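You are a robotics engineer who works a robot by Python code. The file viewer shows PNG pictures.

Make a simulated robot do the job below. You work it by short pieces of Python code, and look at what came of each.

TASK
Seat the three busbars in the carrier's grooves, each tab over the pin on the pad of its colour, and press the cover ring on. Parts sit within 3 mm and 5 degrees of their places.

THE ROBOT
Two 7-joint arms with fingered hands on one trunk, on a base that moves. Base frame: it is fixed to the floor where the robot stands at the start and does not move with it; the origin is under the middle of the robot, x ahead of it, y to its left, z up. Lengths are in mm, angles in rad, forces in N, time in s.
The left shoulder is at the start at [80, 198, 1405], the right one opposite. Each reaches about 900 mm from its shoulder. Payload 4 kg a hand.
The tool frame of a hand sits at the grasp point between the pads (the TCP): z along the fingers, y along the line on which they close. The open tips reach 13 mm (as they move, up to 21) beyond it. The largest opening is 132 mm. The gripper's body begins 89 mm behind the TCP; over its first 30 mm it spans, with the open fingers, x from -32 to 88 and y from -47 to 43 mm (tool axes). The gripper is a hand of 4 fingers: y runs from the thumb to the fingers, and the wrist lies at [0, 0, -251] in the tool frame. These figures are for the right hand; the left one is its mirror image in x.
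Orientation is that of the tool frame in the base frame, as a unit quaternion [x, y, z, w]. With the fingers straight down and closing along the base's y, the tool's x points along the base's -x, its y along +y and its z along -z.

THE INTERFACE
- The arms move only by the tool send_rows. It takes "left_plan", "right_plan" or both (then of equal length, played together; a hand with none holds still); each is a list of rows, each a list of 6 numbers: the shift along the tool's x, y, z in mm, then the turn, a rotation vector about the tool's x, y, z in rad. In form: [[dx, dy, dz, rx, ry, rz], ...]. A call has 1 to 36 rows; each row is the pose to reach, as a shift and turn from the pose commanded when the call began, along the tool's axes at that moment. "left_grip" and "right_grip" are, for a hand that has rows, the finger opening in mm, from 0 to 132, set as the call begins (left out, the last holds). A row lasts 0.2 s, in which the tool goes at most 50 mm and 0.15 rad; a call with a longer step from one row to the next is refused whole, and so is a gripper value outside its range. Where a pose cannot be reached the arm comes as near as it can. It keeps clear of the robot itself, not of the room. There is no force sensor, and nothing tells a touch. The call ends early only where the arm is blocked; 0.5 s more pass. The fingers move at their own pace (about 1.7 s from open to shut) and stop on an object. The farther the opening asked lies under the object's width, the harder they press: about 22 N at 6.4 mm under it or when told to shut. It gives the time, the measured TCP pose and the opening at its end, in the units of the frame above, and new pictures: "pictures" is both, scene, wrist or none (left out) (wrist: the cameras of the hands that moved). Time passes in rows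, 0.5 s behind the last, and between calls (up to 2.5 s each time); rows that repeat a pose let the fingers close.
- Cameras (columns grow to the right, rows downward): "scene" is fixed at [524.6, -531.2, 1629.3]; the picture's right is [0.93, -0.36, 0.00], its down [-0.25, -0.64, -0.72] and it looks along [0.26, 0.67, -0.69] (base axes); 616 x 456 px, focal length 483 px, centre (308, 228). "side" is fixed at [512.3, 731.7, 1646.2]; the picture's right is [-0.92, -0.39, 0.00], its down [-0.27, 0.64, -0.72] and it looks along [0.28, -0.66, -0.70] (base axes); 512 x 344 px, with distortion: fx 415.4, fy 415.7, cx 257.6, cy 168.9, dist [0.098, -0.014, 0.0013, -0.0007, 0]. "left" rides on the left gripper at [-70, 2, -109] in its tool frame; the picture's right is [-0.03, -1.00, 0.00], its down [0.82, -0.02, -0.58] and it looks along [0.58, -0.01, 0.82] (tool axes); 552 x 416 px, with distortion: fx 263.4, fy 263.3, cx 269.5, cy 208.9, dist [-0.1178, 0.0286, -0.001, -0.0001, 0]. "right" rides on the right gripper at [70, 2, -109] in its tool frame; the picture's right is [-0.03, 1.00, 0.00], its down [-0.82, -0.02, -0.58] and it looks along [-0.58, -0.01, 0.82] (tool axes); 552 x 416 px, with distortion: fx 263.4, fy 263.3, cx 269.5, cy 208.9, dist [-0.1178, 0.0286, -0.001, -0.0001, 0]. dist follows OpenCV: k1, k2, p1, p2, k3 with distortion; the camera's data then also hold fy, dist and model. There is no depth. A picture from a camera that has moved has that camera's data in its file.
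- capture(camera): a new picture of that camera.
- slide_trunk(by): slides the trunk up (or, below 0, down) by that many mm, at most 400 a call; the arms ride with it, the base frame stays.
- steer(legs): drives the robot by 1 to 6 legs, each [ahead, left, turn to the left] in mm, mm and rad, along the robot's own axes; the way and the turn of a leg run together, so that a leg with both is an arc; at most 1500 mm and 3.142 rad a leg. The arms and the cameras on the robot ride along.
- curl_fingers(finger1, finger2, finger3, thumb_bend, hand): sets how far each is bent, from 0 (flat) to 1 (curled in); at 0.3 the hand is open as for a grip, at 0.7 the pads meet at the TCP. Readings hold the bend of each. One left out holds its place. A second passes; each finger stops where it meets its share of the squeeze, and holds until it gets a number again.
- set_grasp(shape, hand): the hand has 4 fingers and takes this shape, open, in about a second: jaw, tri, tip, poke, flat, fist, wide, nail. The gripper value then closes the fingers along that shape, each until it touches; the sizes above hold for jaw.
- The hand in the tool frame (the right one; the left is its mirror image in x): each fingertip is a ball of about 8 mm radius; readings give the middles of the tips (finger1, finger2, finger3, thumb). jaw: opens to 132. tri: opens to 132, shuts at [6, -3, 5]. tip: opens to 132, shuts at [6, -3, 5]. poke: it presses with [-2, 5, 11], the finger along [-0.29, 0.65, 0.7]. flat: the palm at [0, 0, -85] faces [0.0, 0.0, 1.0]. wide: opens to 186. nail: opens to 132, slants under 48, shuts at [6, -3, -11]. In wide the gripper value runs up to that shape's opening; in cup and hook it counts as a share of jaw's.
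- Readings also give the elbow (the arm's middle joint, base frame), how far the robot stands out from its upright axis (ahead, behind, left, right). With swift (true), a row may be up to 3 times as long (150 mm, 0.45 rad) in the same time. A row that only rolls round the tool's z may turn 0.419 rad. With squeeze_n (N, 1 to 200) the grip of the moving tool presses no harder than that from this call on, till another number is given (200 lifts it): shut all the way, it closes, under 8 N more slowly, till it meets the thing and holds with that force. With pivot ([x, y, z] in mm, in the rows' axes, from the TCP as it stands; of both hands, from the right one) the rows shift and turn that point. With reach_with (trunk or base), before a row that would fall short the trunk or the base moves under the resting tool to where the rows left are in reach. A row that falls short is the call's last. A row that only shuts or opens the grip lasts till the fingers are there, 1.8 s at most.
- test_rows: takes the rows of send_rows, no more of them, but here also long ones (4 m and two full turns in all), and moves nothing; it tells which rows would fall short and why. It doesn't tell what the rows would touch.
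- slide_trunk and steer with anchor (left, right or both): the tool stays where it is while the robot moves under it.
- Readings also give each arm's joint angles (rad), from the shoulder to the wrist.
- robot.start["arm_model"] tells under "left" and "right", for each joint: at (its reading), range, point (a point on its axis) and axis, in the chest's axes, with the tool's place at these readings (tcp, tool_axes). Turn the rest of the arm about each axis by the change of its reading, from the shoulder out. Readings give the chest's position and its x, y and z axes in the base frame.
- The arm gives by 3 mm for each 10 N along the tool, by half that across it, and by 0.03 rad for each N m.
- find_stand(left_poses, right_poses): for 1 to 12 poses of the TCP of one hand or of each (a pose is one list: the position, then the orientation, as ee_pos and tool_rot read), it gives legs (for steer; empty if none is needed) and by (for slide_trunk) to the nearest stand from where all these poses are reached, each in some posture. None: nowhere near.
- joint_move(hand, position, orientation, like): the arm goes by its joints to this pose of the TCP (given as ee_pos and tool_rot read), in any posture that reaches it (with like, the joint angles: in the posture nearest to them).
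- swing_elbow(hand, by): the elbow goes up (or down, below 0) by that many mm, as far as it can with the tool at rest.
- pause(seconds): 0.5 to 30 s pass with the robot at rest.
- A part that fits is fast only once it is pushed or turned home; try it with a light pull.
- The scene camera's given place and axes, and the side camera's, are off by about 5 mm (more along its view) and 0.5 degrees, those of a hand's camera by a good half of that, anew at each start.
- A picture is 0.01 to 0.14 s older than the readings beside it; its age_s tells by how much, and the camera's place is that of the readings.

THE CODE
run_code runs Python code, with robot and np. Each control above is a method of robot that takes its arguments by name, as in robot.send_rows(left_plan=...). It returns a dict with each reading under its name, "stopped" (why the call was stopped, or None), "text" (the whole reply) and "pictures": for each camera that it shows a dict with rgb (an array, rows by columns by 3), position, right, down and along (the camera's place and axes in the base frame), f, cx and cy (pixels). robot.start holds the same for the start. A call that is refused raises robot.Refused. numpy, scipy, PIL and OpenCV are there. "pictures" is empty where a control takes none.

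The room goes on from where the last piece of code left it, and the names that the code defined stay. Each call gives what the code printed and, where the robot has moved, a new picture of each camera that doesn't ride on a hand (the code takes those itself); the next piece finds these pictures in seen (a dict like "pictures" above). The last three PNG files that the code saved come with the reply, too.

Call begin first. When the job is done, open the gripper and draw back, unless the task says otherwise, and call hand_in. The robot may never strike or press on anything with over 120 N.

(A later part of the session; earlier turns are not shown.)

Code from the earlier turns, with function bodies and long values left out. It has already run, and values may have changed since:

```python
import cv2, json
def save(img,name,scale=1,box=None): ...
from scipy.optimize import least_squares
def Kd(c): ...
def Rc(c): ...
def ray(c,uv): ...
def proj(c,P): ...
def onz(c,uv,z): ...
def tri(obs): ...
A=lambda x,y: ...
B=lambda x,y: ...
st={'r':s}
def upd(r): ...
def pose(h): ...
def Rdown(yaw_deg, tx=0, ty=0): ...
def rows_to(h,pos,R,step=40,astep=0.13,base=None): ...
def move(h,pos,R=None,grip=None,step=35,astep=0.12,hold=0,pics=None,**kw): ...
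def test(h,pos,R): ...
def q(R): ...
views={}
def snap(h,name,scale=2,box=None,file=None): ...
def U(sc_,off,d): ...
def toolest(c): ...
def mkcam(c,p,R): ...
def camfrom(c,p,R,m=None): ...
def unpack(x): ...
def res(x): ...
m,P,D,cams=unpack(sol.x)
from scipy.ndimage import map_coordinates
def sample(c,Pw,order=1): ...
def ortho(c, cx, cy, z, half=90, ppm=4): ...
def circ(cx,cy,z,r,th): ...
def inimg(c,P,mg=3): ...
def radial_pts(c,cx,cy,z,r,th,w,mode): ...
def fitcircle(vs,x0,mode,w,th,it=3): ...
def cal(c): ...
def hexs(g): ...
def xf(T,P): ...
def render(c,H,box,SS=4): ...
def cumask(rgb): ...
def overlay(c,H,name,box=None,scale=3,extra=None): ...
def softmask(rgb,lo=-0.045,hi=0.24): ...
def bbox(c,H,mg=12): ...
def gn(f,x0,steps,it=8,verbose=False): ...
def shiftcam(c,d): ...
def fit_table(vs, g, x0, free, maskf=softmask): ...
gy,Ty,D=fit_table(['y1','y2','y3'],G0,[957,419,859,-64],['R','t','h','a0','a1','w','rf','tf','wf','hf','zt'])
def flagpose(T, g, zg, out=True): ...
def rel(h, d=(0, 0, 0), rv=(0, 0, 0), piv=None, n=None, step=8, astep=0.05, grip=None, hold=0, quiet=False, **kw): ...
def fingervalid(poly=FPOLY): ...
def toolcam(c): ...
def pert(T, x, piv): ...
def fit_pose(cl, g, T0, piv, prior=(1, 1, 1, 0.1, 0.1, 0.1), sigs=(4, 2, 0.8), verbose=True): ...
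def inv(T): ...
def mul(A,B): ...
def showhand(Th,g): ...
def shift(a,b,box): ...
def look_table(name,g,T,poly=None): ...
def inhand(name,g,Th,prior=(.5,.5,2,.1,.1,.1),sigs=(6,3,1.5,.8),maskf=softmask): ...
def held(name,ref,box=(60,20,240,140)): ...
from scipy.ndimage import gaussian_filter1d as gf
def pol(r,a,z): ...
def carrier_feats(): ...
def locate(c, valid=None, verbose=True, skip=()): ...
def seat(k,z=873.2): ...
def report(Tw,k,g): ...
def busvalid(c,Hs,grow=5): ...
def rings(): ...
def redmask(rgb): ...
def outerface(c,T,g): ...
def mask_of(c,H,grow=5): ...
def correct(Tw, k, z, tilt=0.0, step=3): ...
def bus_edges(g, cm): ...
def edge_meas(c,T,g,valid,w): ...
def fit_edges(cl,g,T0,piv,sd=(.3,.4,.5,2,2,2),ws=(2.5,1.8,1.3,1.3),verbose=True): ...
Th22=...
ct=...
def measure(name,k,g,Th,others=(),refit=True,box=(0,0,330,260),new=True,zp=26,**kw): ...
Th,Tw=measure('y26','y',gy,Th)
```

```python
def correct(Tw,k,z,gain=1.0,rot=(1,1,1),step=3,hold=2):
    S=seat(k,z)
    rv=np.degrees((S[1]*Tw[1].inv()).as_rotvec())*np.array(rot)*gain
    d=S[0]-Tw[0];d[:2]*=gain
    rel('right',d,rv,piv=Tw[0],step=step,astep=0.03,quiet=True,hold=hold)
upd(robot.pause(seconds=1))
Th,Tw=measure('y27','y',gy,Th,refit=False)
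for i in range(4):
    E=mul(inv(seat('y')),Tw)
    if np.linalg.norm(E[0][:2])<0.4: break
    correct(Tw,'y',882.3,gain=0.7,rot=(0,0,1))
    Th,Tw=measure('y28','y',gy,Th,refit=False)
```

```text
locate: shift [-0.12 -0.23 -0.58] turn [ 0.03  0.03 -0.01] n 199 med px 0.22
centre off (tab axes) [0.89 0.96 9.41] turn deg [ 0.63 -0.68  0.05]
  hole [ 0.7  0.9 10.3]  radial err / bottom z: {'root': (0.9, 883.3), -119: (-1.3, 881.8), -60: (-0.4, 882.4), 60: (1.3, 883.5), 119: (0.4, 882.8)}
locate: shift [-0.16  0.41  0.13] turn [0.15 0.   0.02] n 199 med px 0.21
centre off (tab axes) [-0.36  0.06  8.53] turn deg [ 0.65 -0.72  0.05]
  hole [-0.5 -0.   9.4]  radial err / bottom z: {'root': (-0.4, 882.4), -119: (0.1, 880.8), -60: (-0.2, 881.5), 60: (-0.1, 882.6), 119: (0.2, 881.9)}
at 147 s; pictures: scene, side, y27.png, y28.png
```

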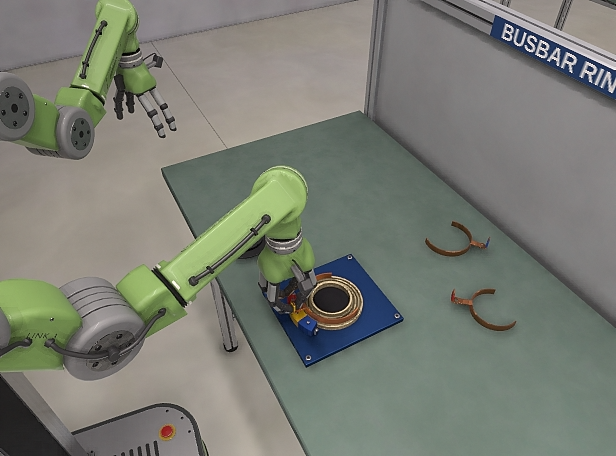

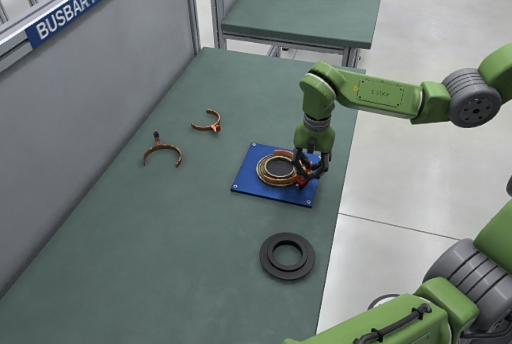

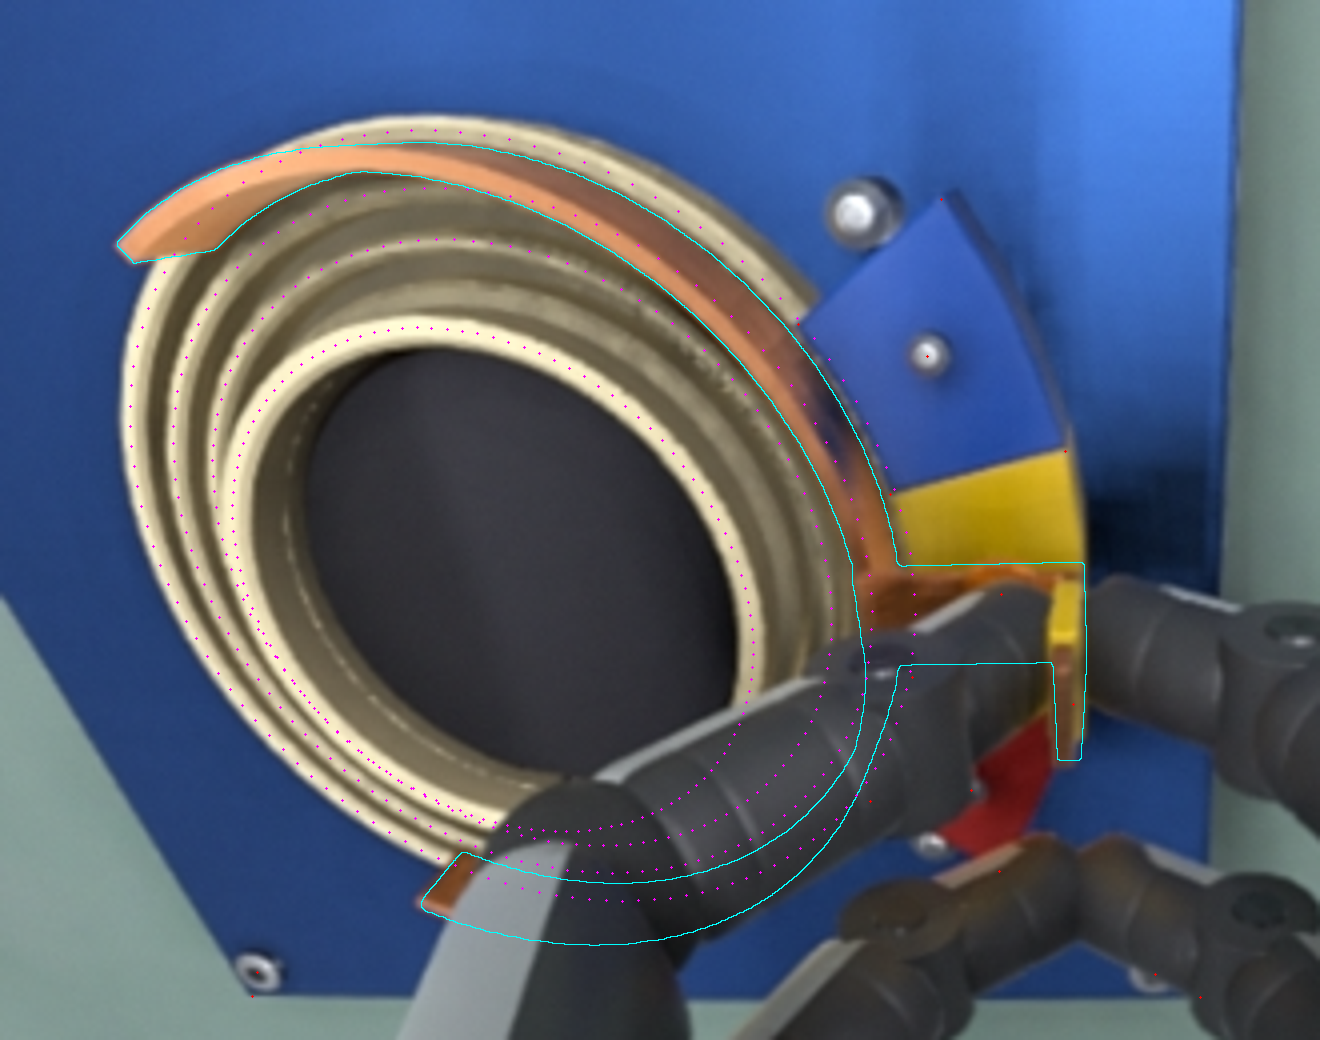

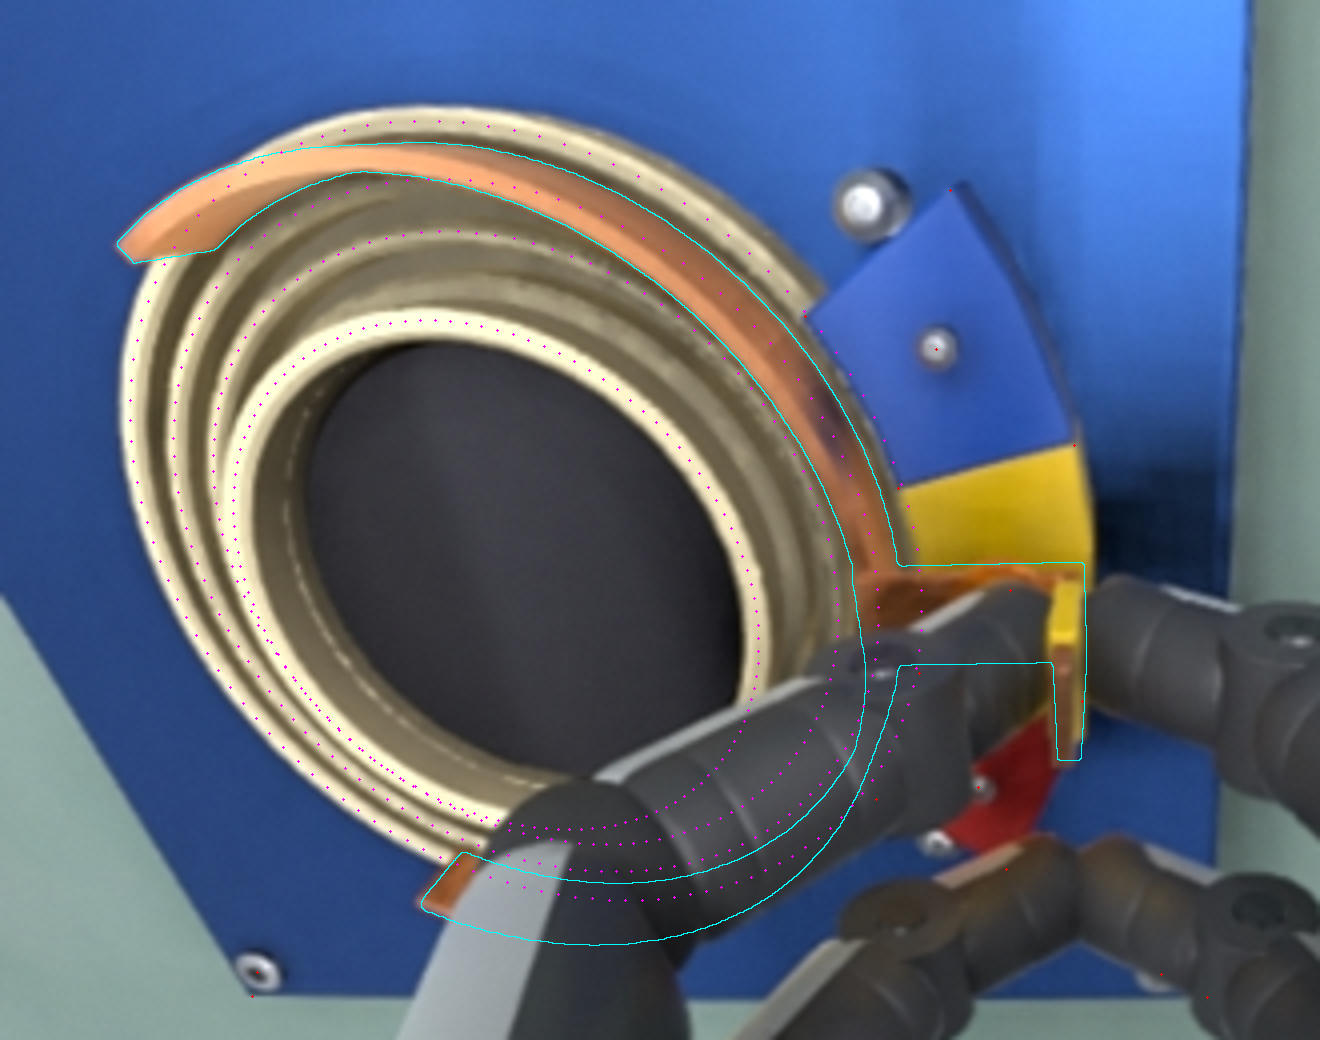

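```python
rel('right',[0,0,-3.5],step=1,hold=1)
Th,Tw=measure('y29','y',gy,Th)
E=mul(inv(seat('y')),Tw)
if abs(np.degrees(E[1].as_rotvec())[1])<1.2 and np.linalg.norm(E[0][:2])<1.0:
    rel('right',[0,0,-3],step=1,hold=1)
    Th,Tw=measure('y30','y',gy,Th)
```

```text
right at [684.2  -7.9 911. ] w 0.0 [[17.8, 6.7, 5.5], [-17.9, 4.6, 4.6], [-17.7, -4.1, 4.8], [17.6, -6.7, 5.6]]
locate: shift [-0.42  0.81 -0.64] turn [0.04 0.13 0.01] n 196 med px 0.24
edge fit [-0.06  0.39  0.23  1.69 -1.05  0.54] n [157] med 0.23
pinch in model [81.78 -1.07 26.95] rot vs ideal (model axes, deg) [ 1.93 -2.75  0.49]
centre off (tab axes) [0.77 0.5  4.12] turn deg [ 2.39 -1.75  0.62]
  hole [0.3 0.7 6.3]  radial err / bottom z: {'root': (0.7, 879.0), -119: (-0.9, 874.5), -60: (-0.0, 876.2), 60: (0.7, 880.2), 119: (0.1, 878.5)}
at 148 s; pictures: scene, side, y29.png
```

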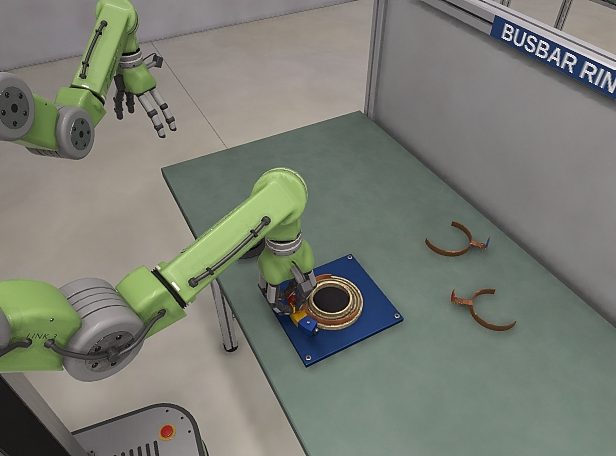

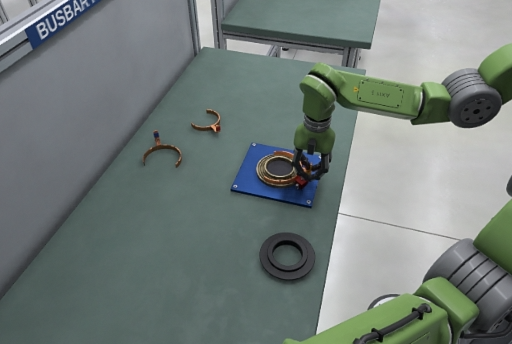

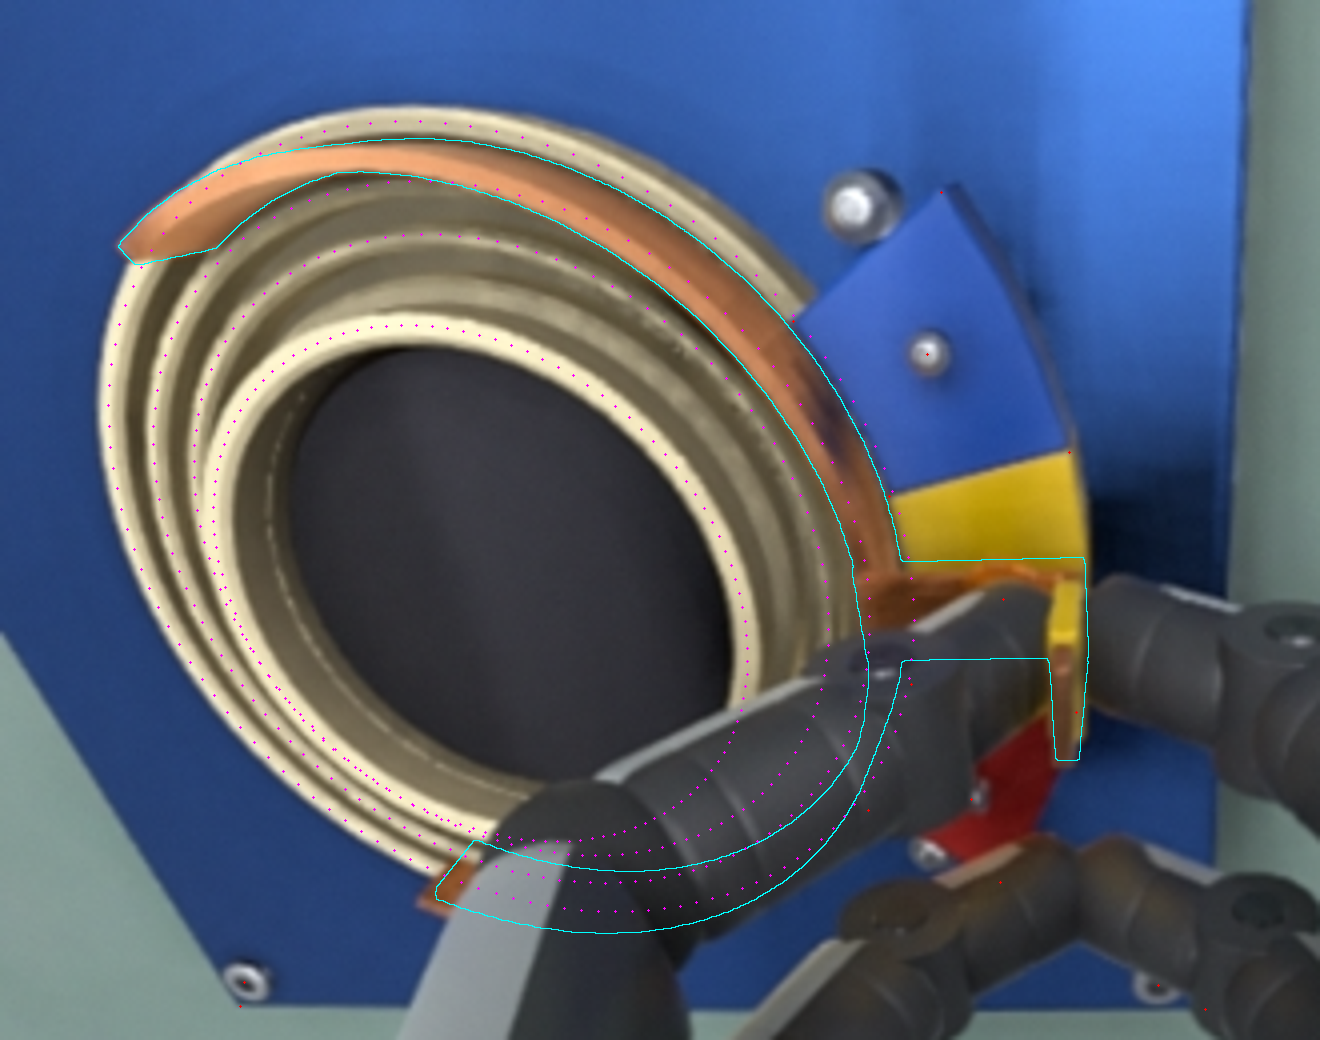

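```python
Th=fit_edges([(toolcam(views['y25']),fingervalid())],gy,pert(Th22,np.array([.2,.6,-.1,-.4,-.2,.7]),np.array([82,0,26.])),[82,0,26]);showhand(Th,gy)
Th,Tw=measure('y29','y',gy,Th,refit=False,new=False)
rel('right',[0,0,-4],step=1,hold=1)
Th,Tw=measure('y30','y',gy,Th,refit=False)
```

```text
edge fit [-0.04  0.01 -0.03  0.03 -0.08  0.06] n [161] med 0.12
pinch in model [81.73 -0.51 27.3 ] rot vs ideal (model axes, deg) [-0.22 -1.3  -0.27]
locate: shift [-0.4   0.83 -0.71] turn [0.04 0.11 0.  ] n 194 med px 0.24
centre off (tab axes) [ 0.09 -0.08  5.74] turn deg [ 0.24 -0.28 -0.12]
  hole [ 0.  -0.3  6.1]  radial err / bottom z: {'root': (0.1, 879.2), -119: (0.0, 878.6), -60: (0.1, 878.9), 60: (-0.0, 879.3), 119: (-0.1, 879.0)}
right at [684.3  -8.  905.9] w 0.0 [[17.8, 6.7, 5.5], [-17.9, 4.6, 4.6], [-17.7, -4.1, 4.8], [17.6, -6.7, 5.6]]
locate: shift [-0.74  0.16  0.01] turn [-0.01  0.02 -0.03] n 205 med px 0.26
centre off (tab axes) [ 0.37 -0.1   1.68] turn deg [ 0.19 -0.27 -0.13]
  hole [ 0.3 -0.3  2. ]  radial err / bottom z: {'root': (0.4, 875.1), -119: (-0.1, 874.6), -60: (0.3, 874.8), 60: (0.1, 875.2), 119: (-0.3, 874.9)}
at 150 s; pictures: scene, side, y29.png, y30.png
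```

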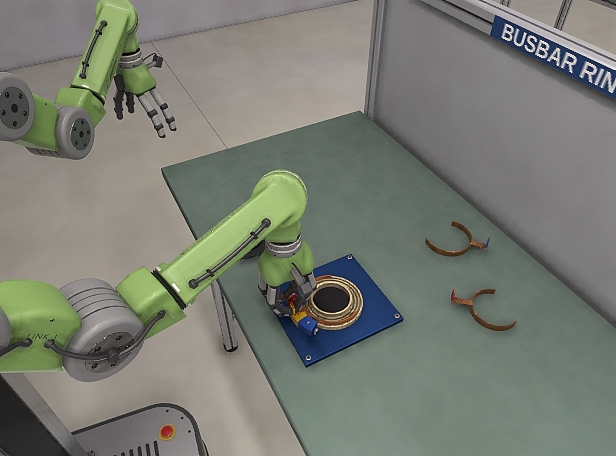

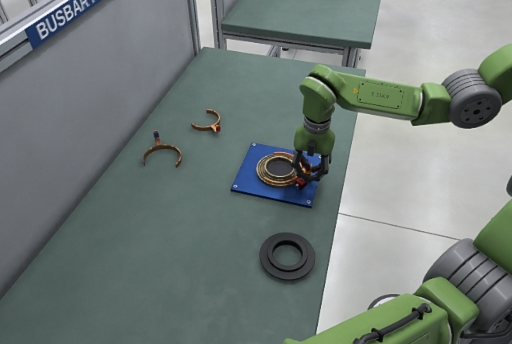

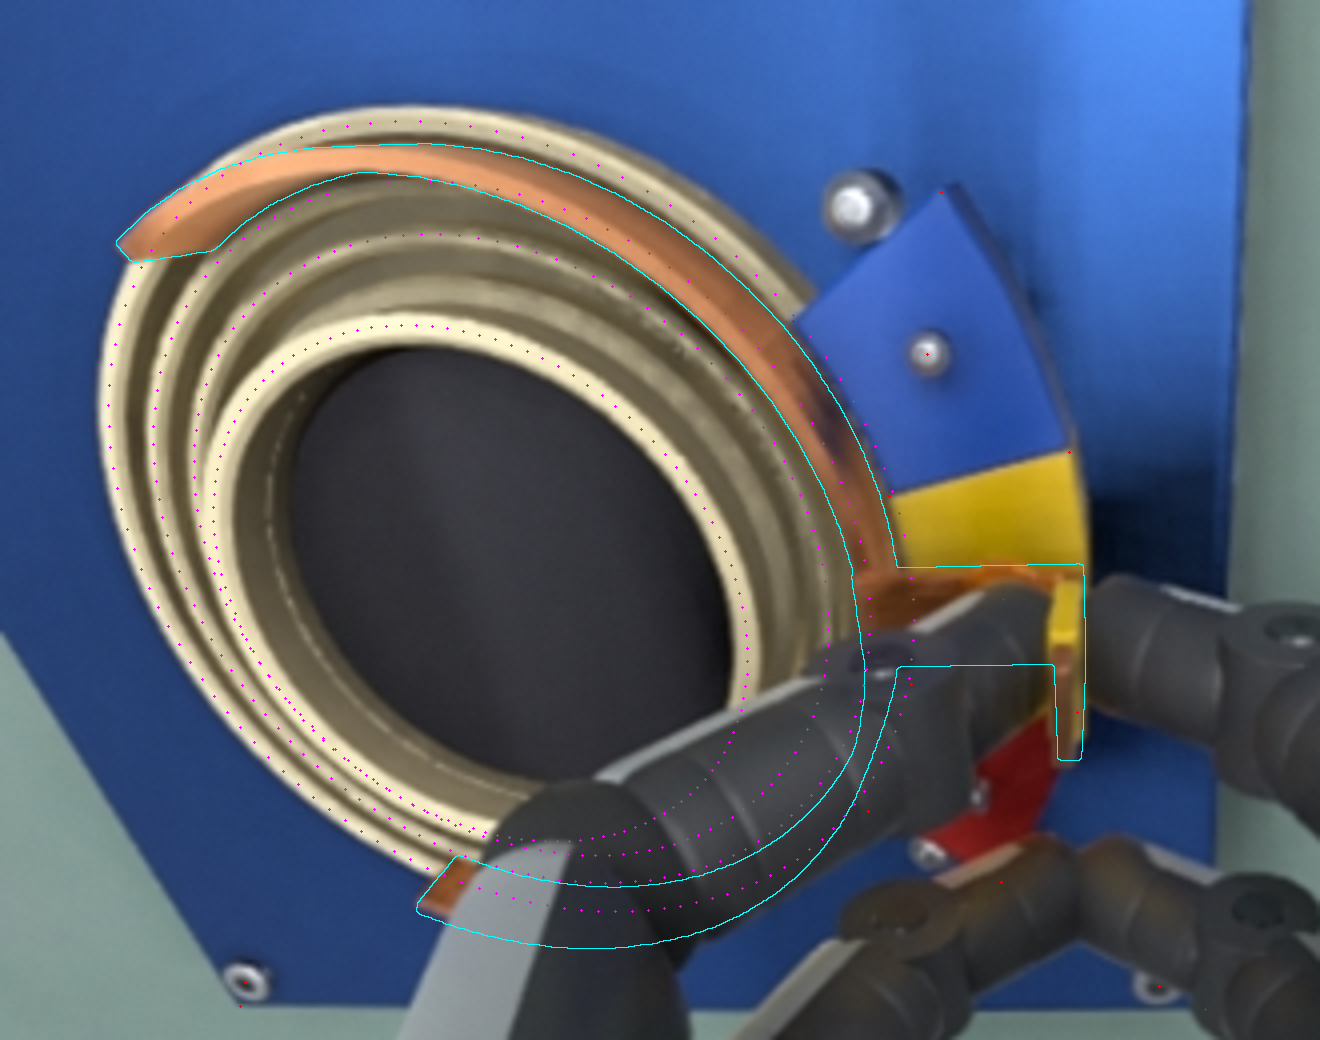

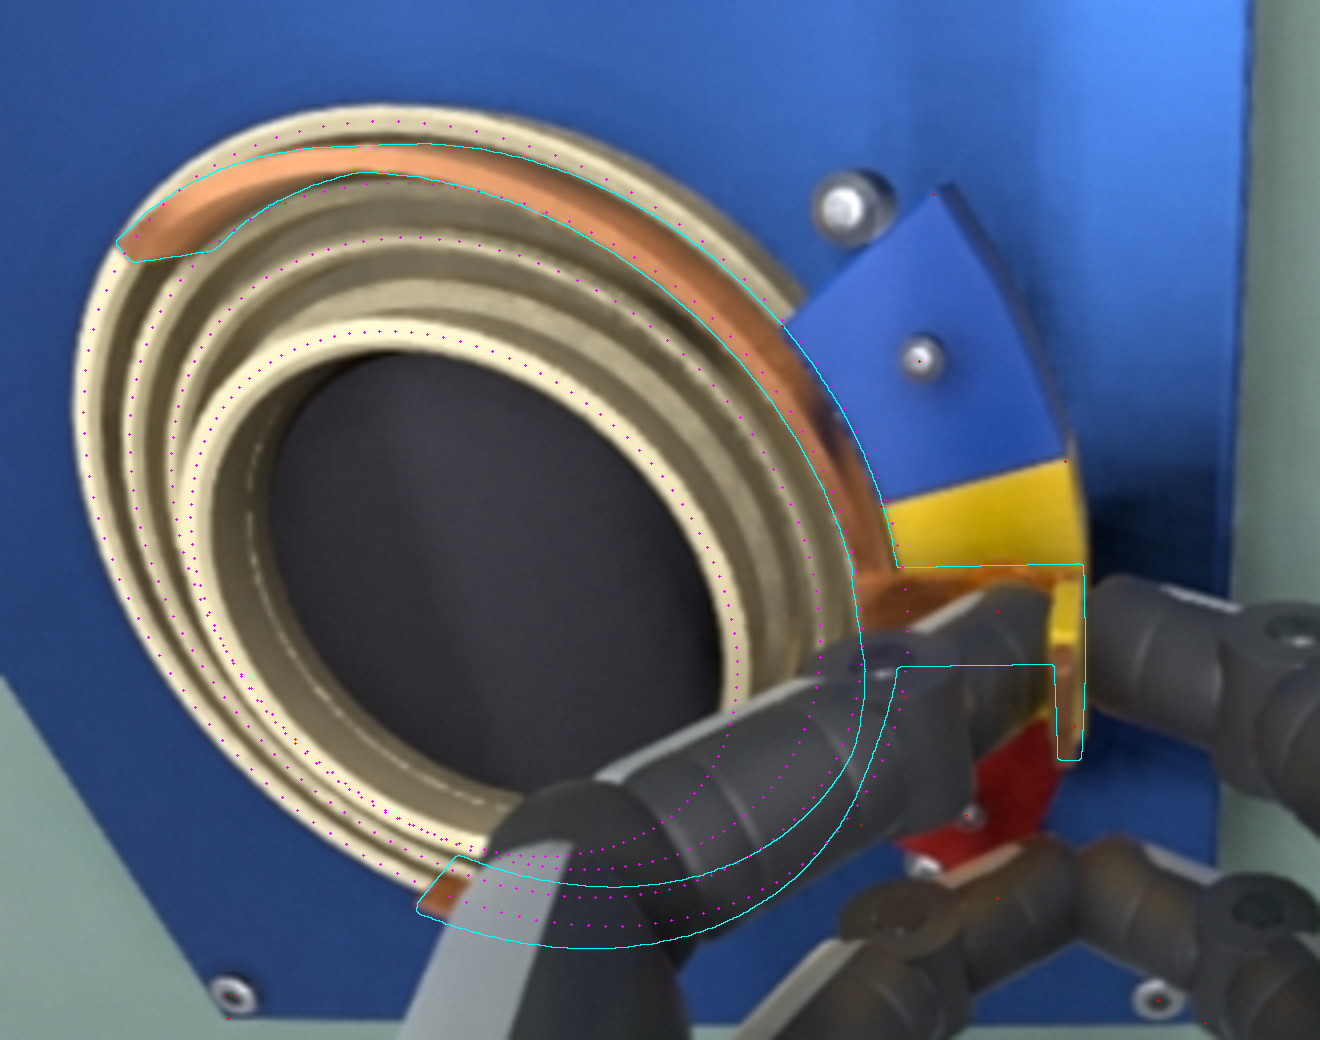

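```python
rel('right',[0,0,-1],step=1,hold=1)
rel('right',grip=24,hold=4)
Th,Tw=measure('y31','y',gy,Th,refit=False)
rel('right',[0,0,25],step=5)
move('right',[735,-15,940],Rdown(96),grip=132,hold=5)
c=snap('right','y32');c=cal(c)
c=locate(c,~mask_of(c,xf(seat('y'),hexs(gy))));cams['y32']=c
a=overlay(c,xf(seat('y'),hexs(gy)),None,(130,20,400,240),4)
save(a,'y32.png');save(c['rgb'],'y32b.png',4,(130,20,400,240))
```

```text
right at [684.8  -8.1 905.9] w 0.0 [[17.8, 6.7, 5.5], [-17.9, 4.6, 4.6], [-17.7, -4.1, 4.8], [17.6, -6.7, 5.6]]
right at [683.5  -6.3 905.3] w 22.8 [[17.9, 19.3, 5.2], [-18.3, 19.8, 5.7], [-18.0, -21.0, 5.4], [17.4, -20.3, 5.7]]
locate: shift [-0.13 -0.13 -0.04] turn [ 0.01 -0.05 -0.02] n 202 med px 0.24
centre off (tab axes) [ 0.66 -0.2   0.68] turn deg [ 0.29 -0.21 -0.11]
  hole [ 0.6 -0.4  0.9]  radial err / bottom z: {'root': (0.7, 874.1), -119: (-0.1, 873.5), -60: (0.5, 873.7), 60: (0.2, 874.2), 119: (-0.5, 874.0)}
right at [682.9  -7.4 930.6] w 22.8 [[17.9, 19.3, 5.2], [-18.3, 19.8, 5.7], [-18.0, -21.0, 5.4], [17.4, -20.3, 5.7]]
right at [735.2 -15.2 939.9] err [ 0.2 -0.2 -0.1] rot err deg [0.08 0.09 0.  ] w 131.8
locate: shift [-0.7  -0.18  1.62] turn [ 0.05  0.05 -0.03] n 314 med px 0.20
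at 155 s; pictures: scene, side, y31.png, y32.png, y32b.png
```

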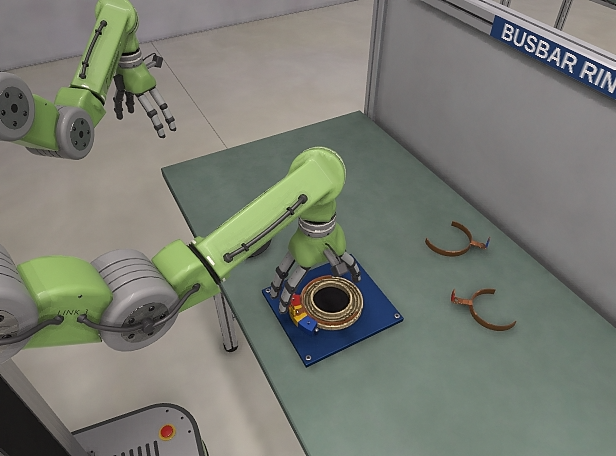

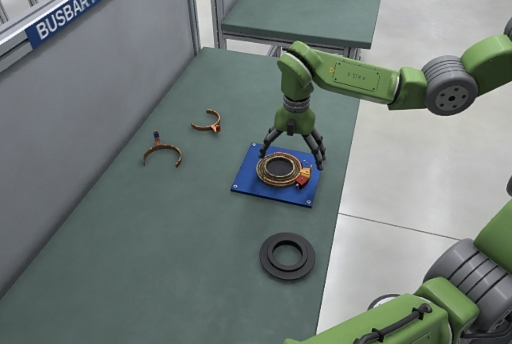

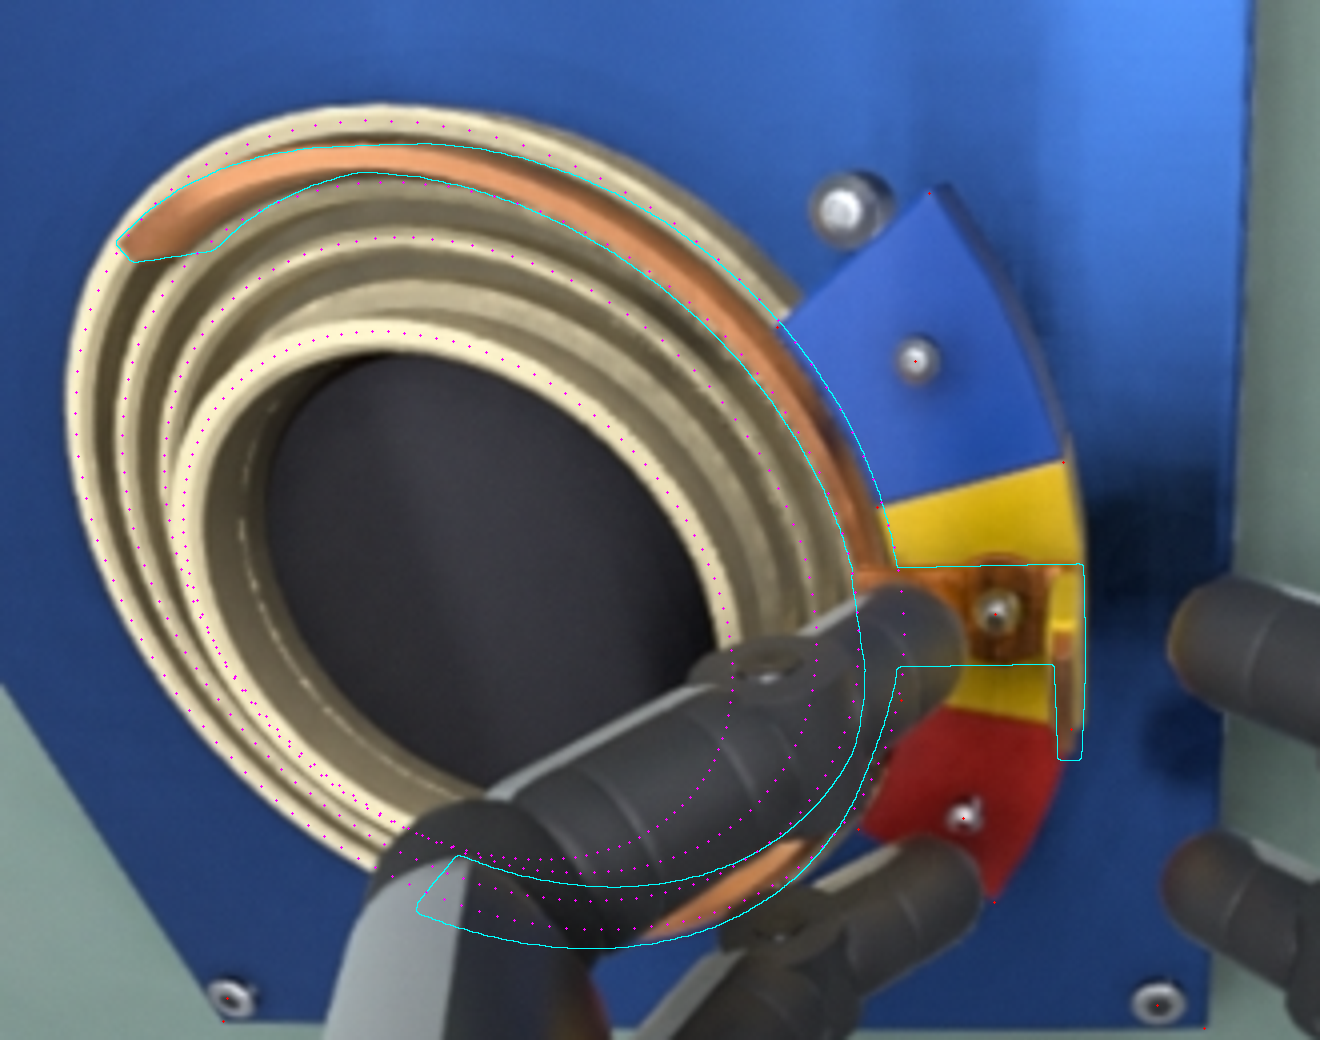

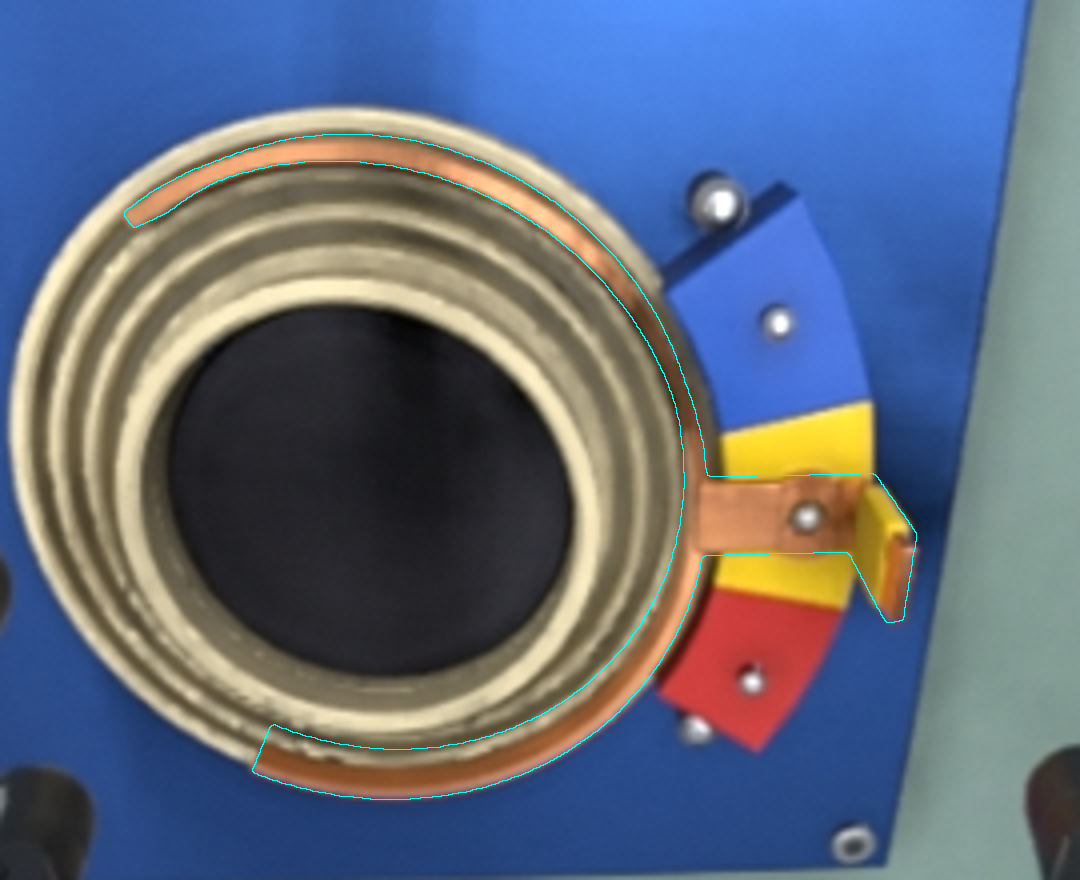

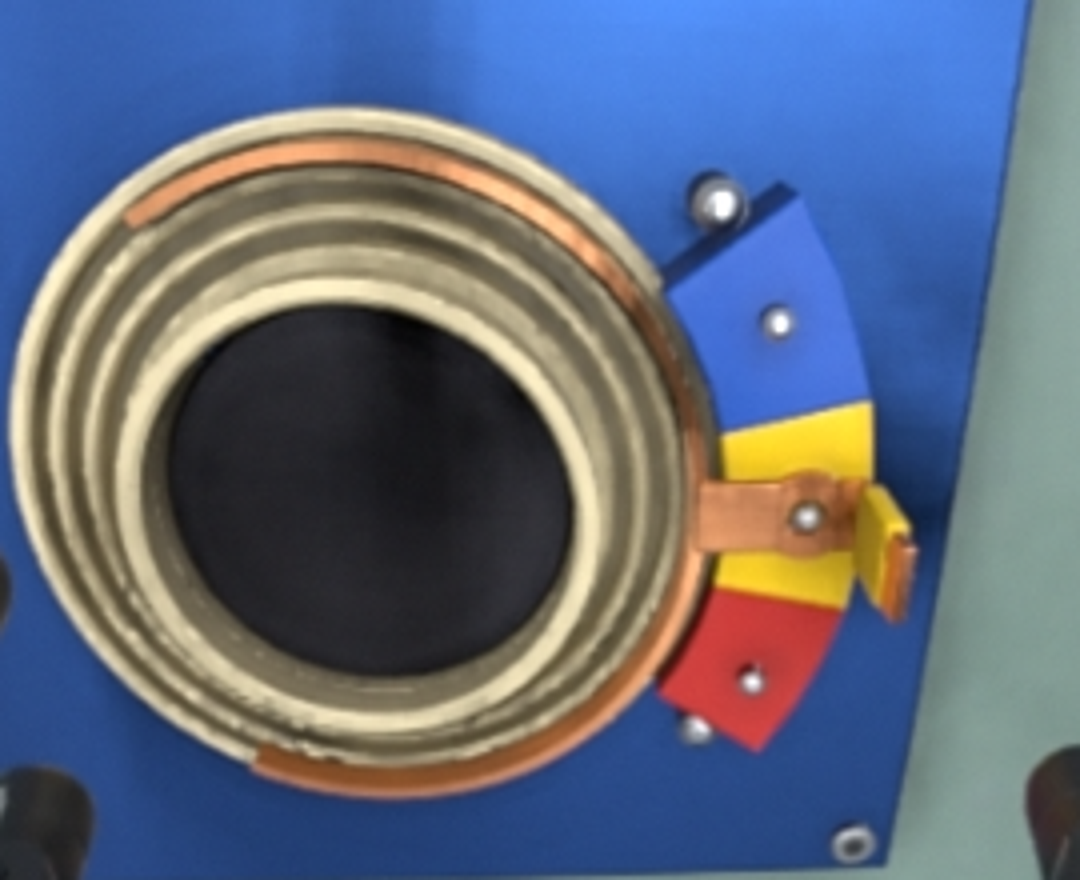

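```python
move('right',[735,-15,965],Rdown(96))
move('right',[735,-15,965],Rdown(0))
move('right',[705,-20,930],Rdown(0,0,-38))
c=snap('right','y33');c=cal(c)
c=locate(c,~mask_of(c,xf(seat('y'),hexs(gy))));cams['y33']=c
overlay(c,xf(seat('y'),hexs(gy)),'y33.png',(160,50,380,230),5);save(c['rgb'],'y33b.png',5,(160,50,380,230))
move('right',[720,-20,970],Rdown(0))
```

```text
right at [734.7 -14.4 966.1] err [-0.3  0.6  1.1] rot err deg [ 0.09 -0.08  0.  ] w 131.4
right at [735.9 -13.8 963.4] err [ 0.9  1.2 -1.6] rot err deg [-0.11  0.23  0.11] w 131.4
right at [706.8 -19.6 930.2] err [1.8 0.4 0.2] rot err deg [ 0.07 -0.43  0.15] w 131.4
locate: shift [-0.82 -0.76 -0.34] turn [-0.22 -0.1  -0.08] n 168 med px 0.21
right at [717. -22. 970.] err [-3. -2.  0.] rot err deg [0.   0.23 0.  ] w 131.4
at 163 s; pictures: scene, side, y33.png, y33b.png
```

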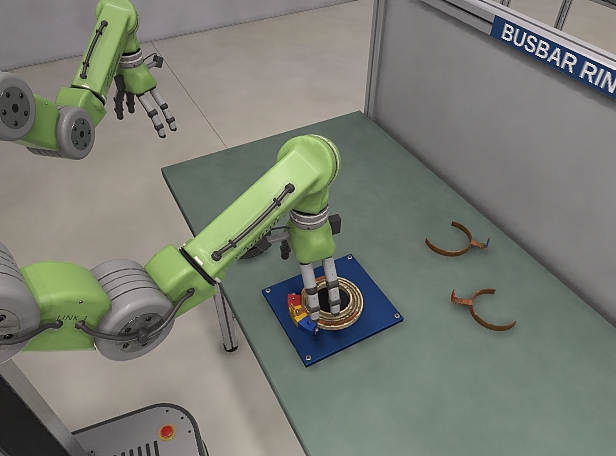

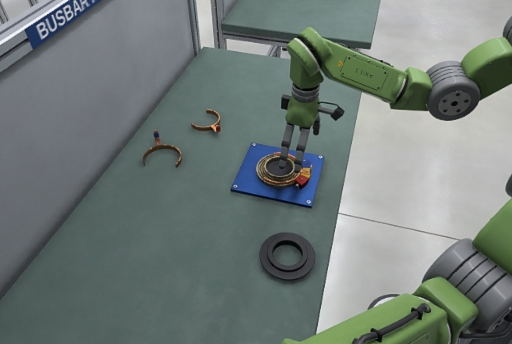

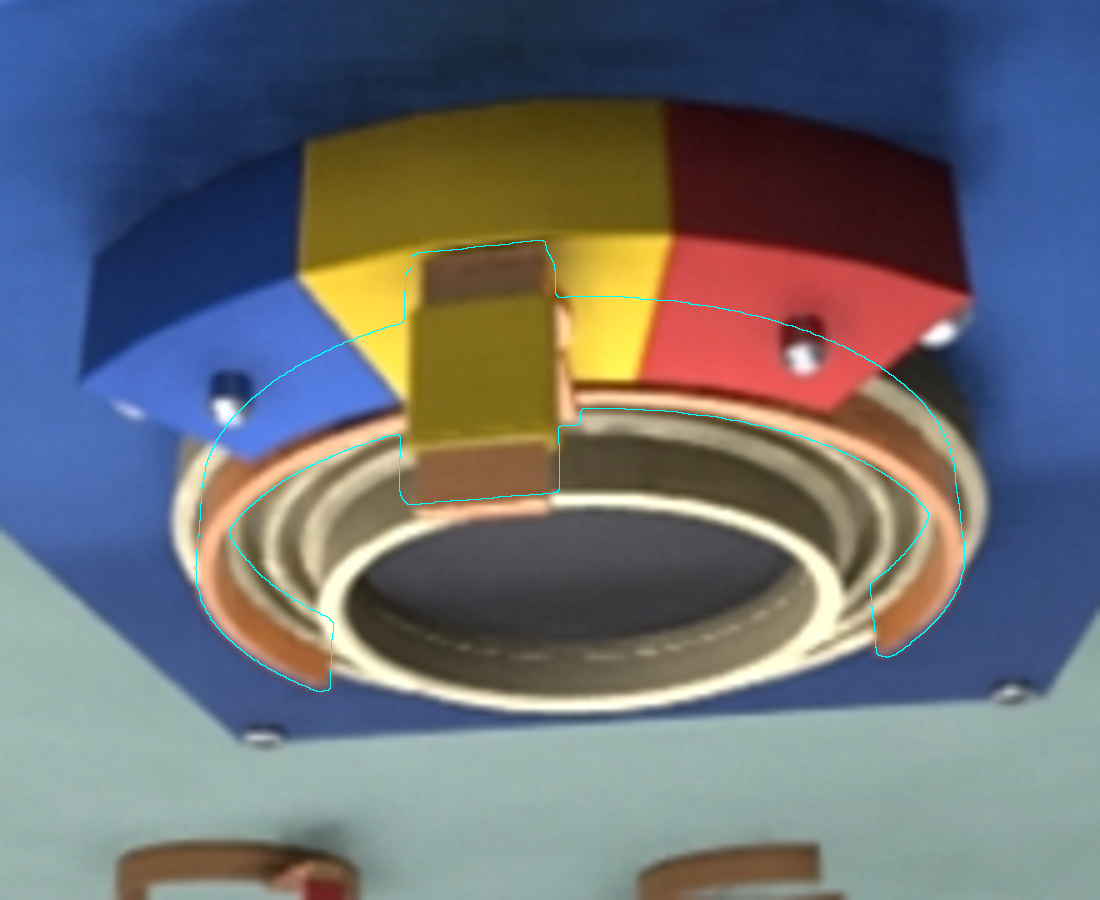

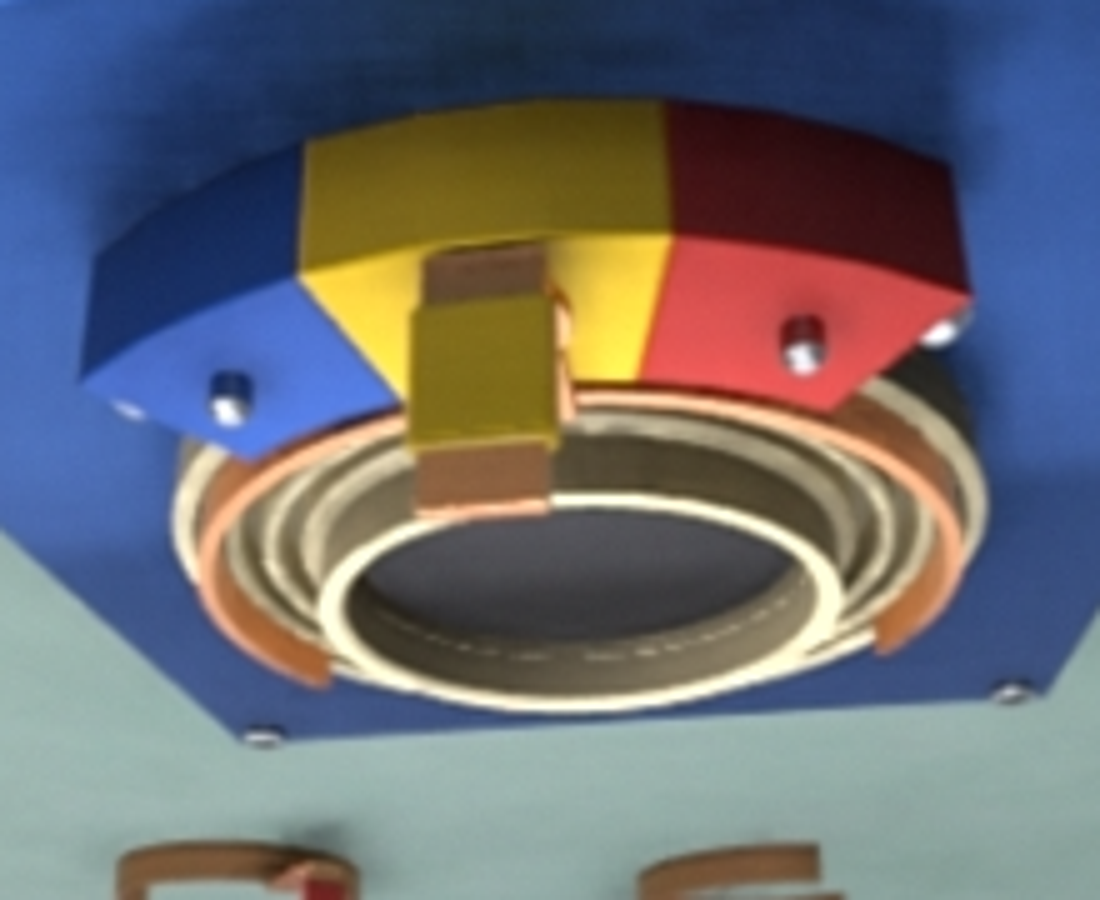

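```python
x,y,hd=st['r']['robot x, y, heading']
r=upd(robot.steer(legs=[[520-x,150-y,0]]));print(r['robot x, y, heading'],pose('right')[0])
test('right',[1095,30,935],Rdown(35))
move('right',[1095,30,935],Rdown(35))
c=snap('right','b1',3,(100,0,450,330));cams['b1']=cal(c)
move('right',[1085,30,935],Rdown(-40))
c=snap('right','b2',3,(100,0,450,330));cams['b2']=cal(c)
move('right',[1085,20,950],Rdown(30))
move('right',[1085,15,930],Rdown(30,0,-25))
c=snap('right','b3',3,(100,0,450,330));cams['b3']=cal(c)
move('right',[1095,15,950],Rdown(35))
```

```text
[516.1, 149.0, 0.002] [1025.9  100.   969.9]
every row is in reach
right fingertips at the last pose, as now bent (base frame): [[1036.0, 79.0, 930.0], [1066.0, 100.0, 929.0], [1151.0, -22.0, 930.0], [1121.0, -42.0, 930.0]]
right at [1092.9   28.9  934.4] err [-2.1 -1.1 -0.6] rot err deg [0.07 0.14 0.02] w 131.4
right at [1086.2   29.1  936.2] err [ 1.2 -0.9  1.2] rot err deg [ 0.07 -0.15  0.01] w 131.4
right at [1083.3   20.5  949.4] err [-1.7  0.5 -0.6] rot err deg [ 0.06 -0.22  0.13] w 131.4
right at [1086.1   15.6  929.9] err [ 1.1  0.6 -0.1] rot err deg [-0.1  -0.02 -0.1 ] w 131.4
right at [1095.3   14.8  949.5] err [ 0.3 -0.2 -0.5] rot err deg [ 0.22  0.07 -0.2 ] w 131.4
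at 175 s; pictures: scene, side, b1.png, b2.png, b3.png
```

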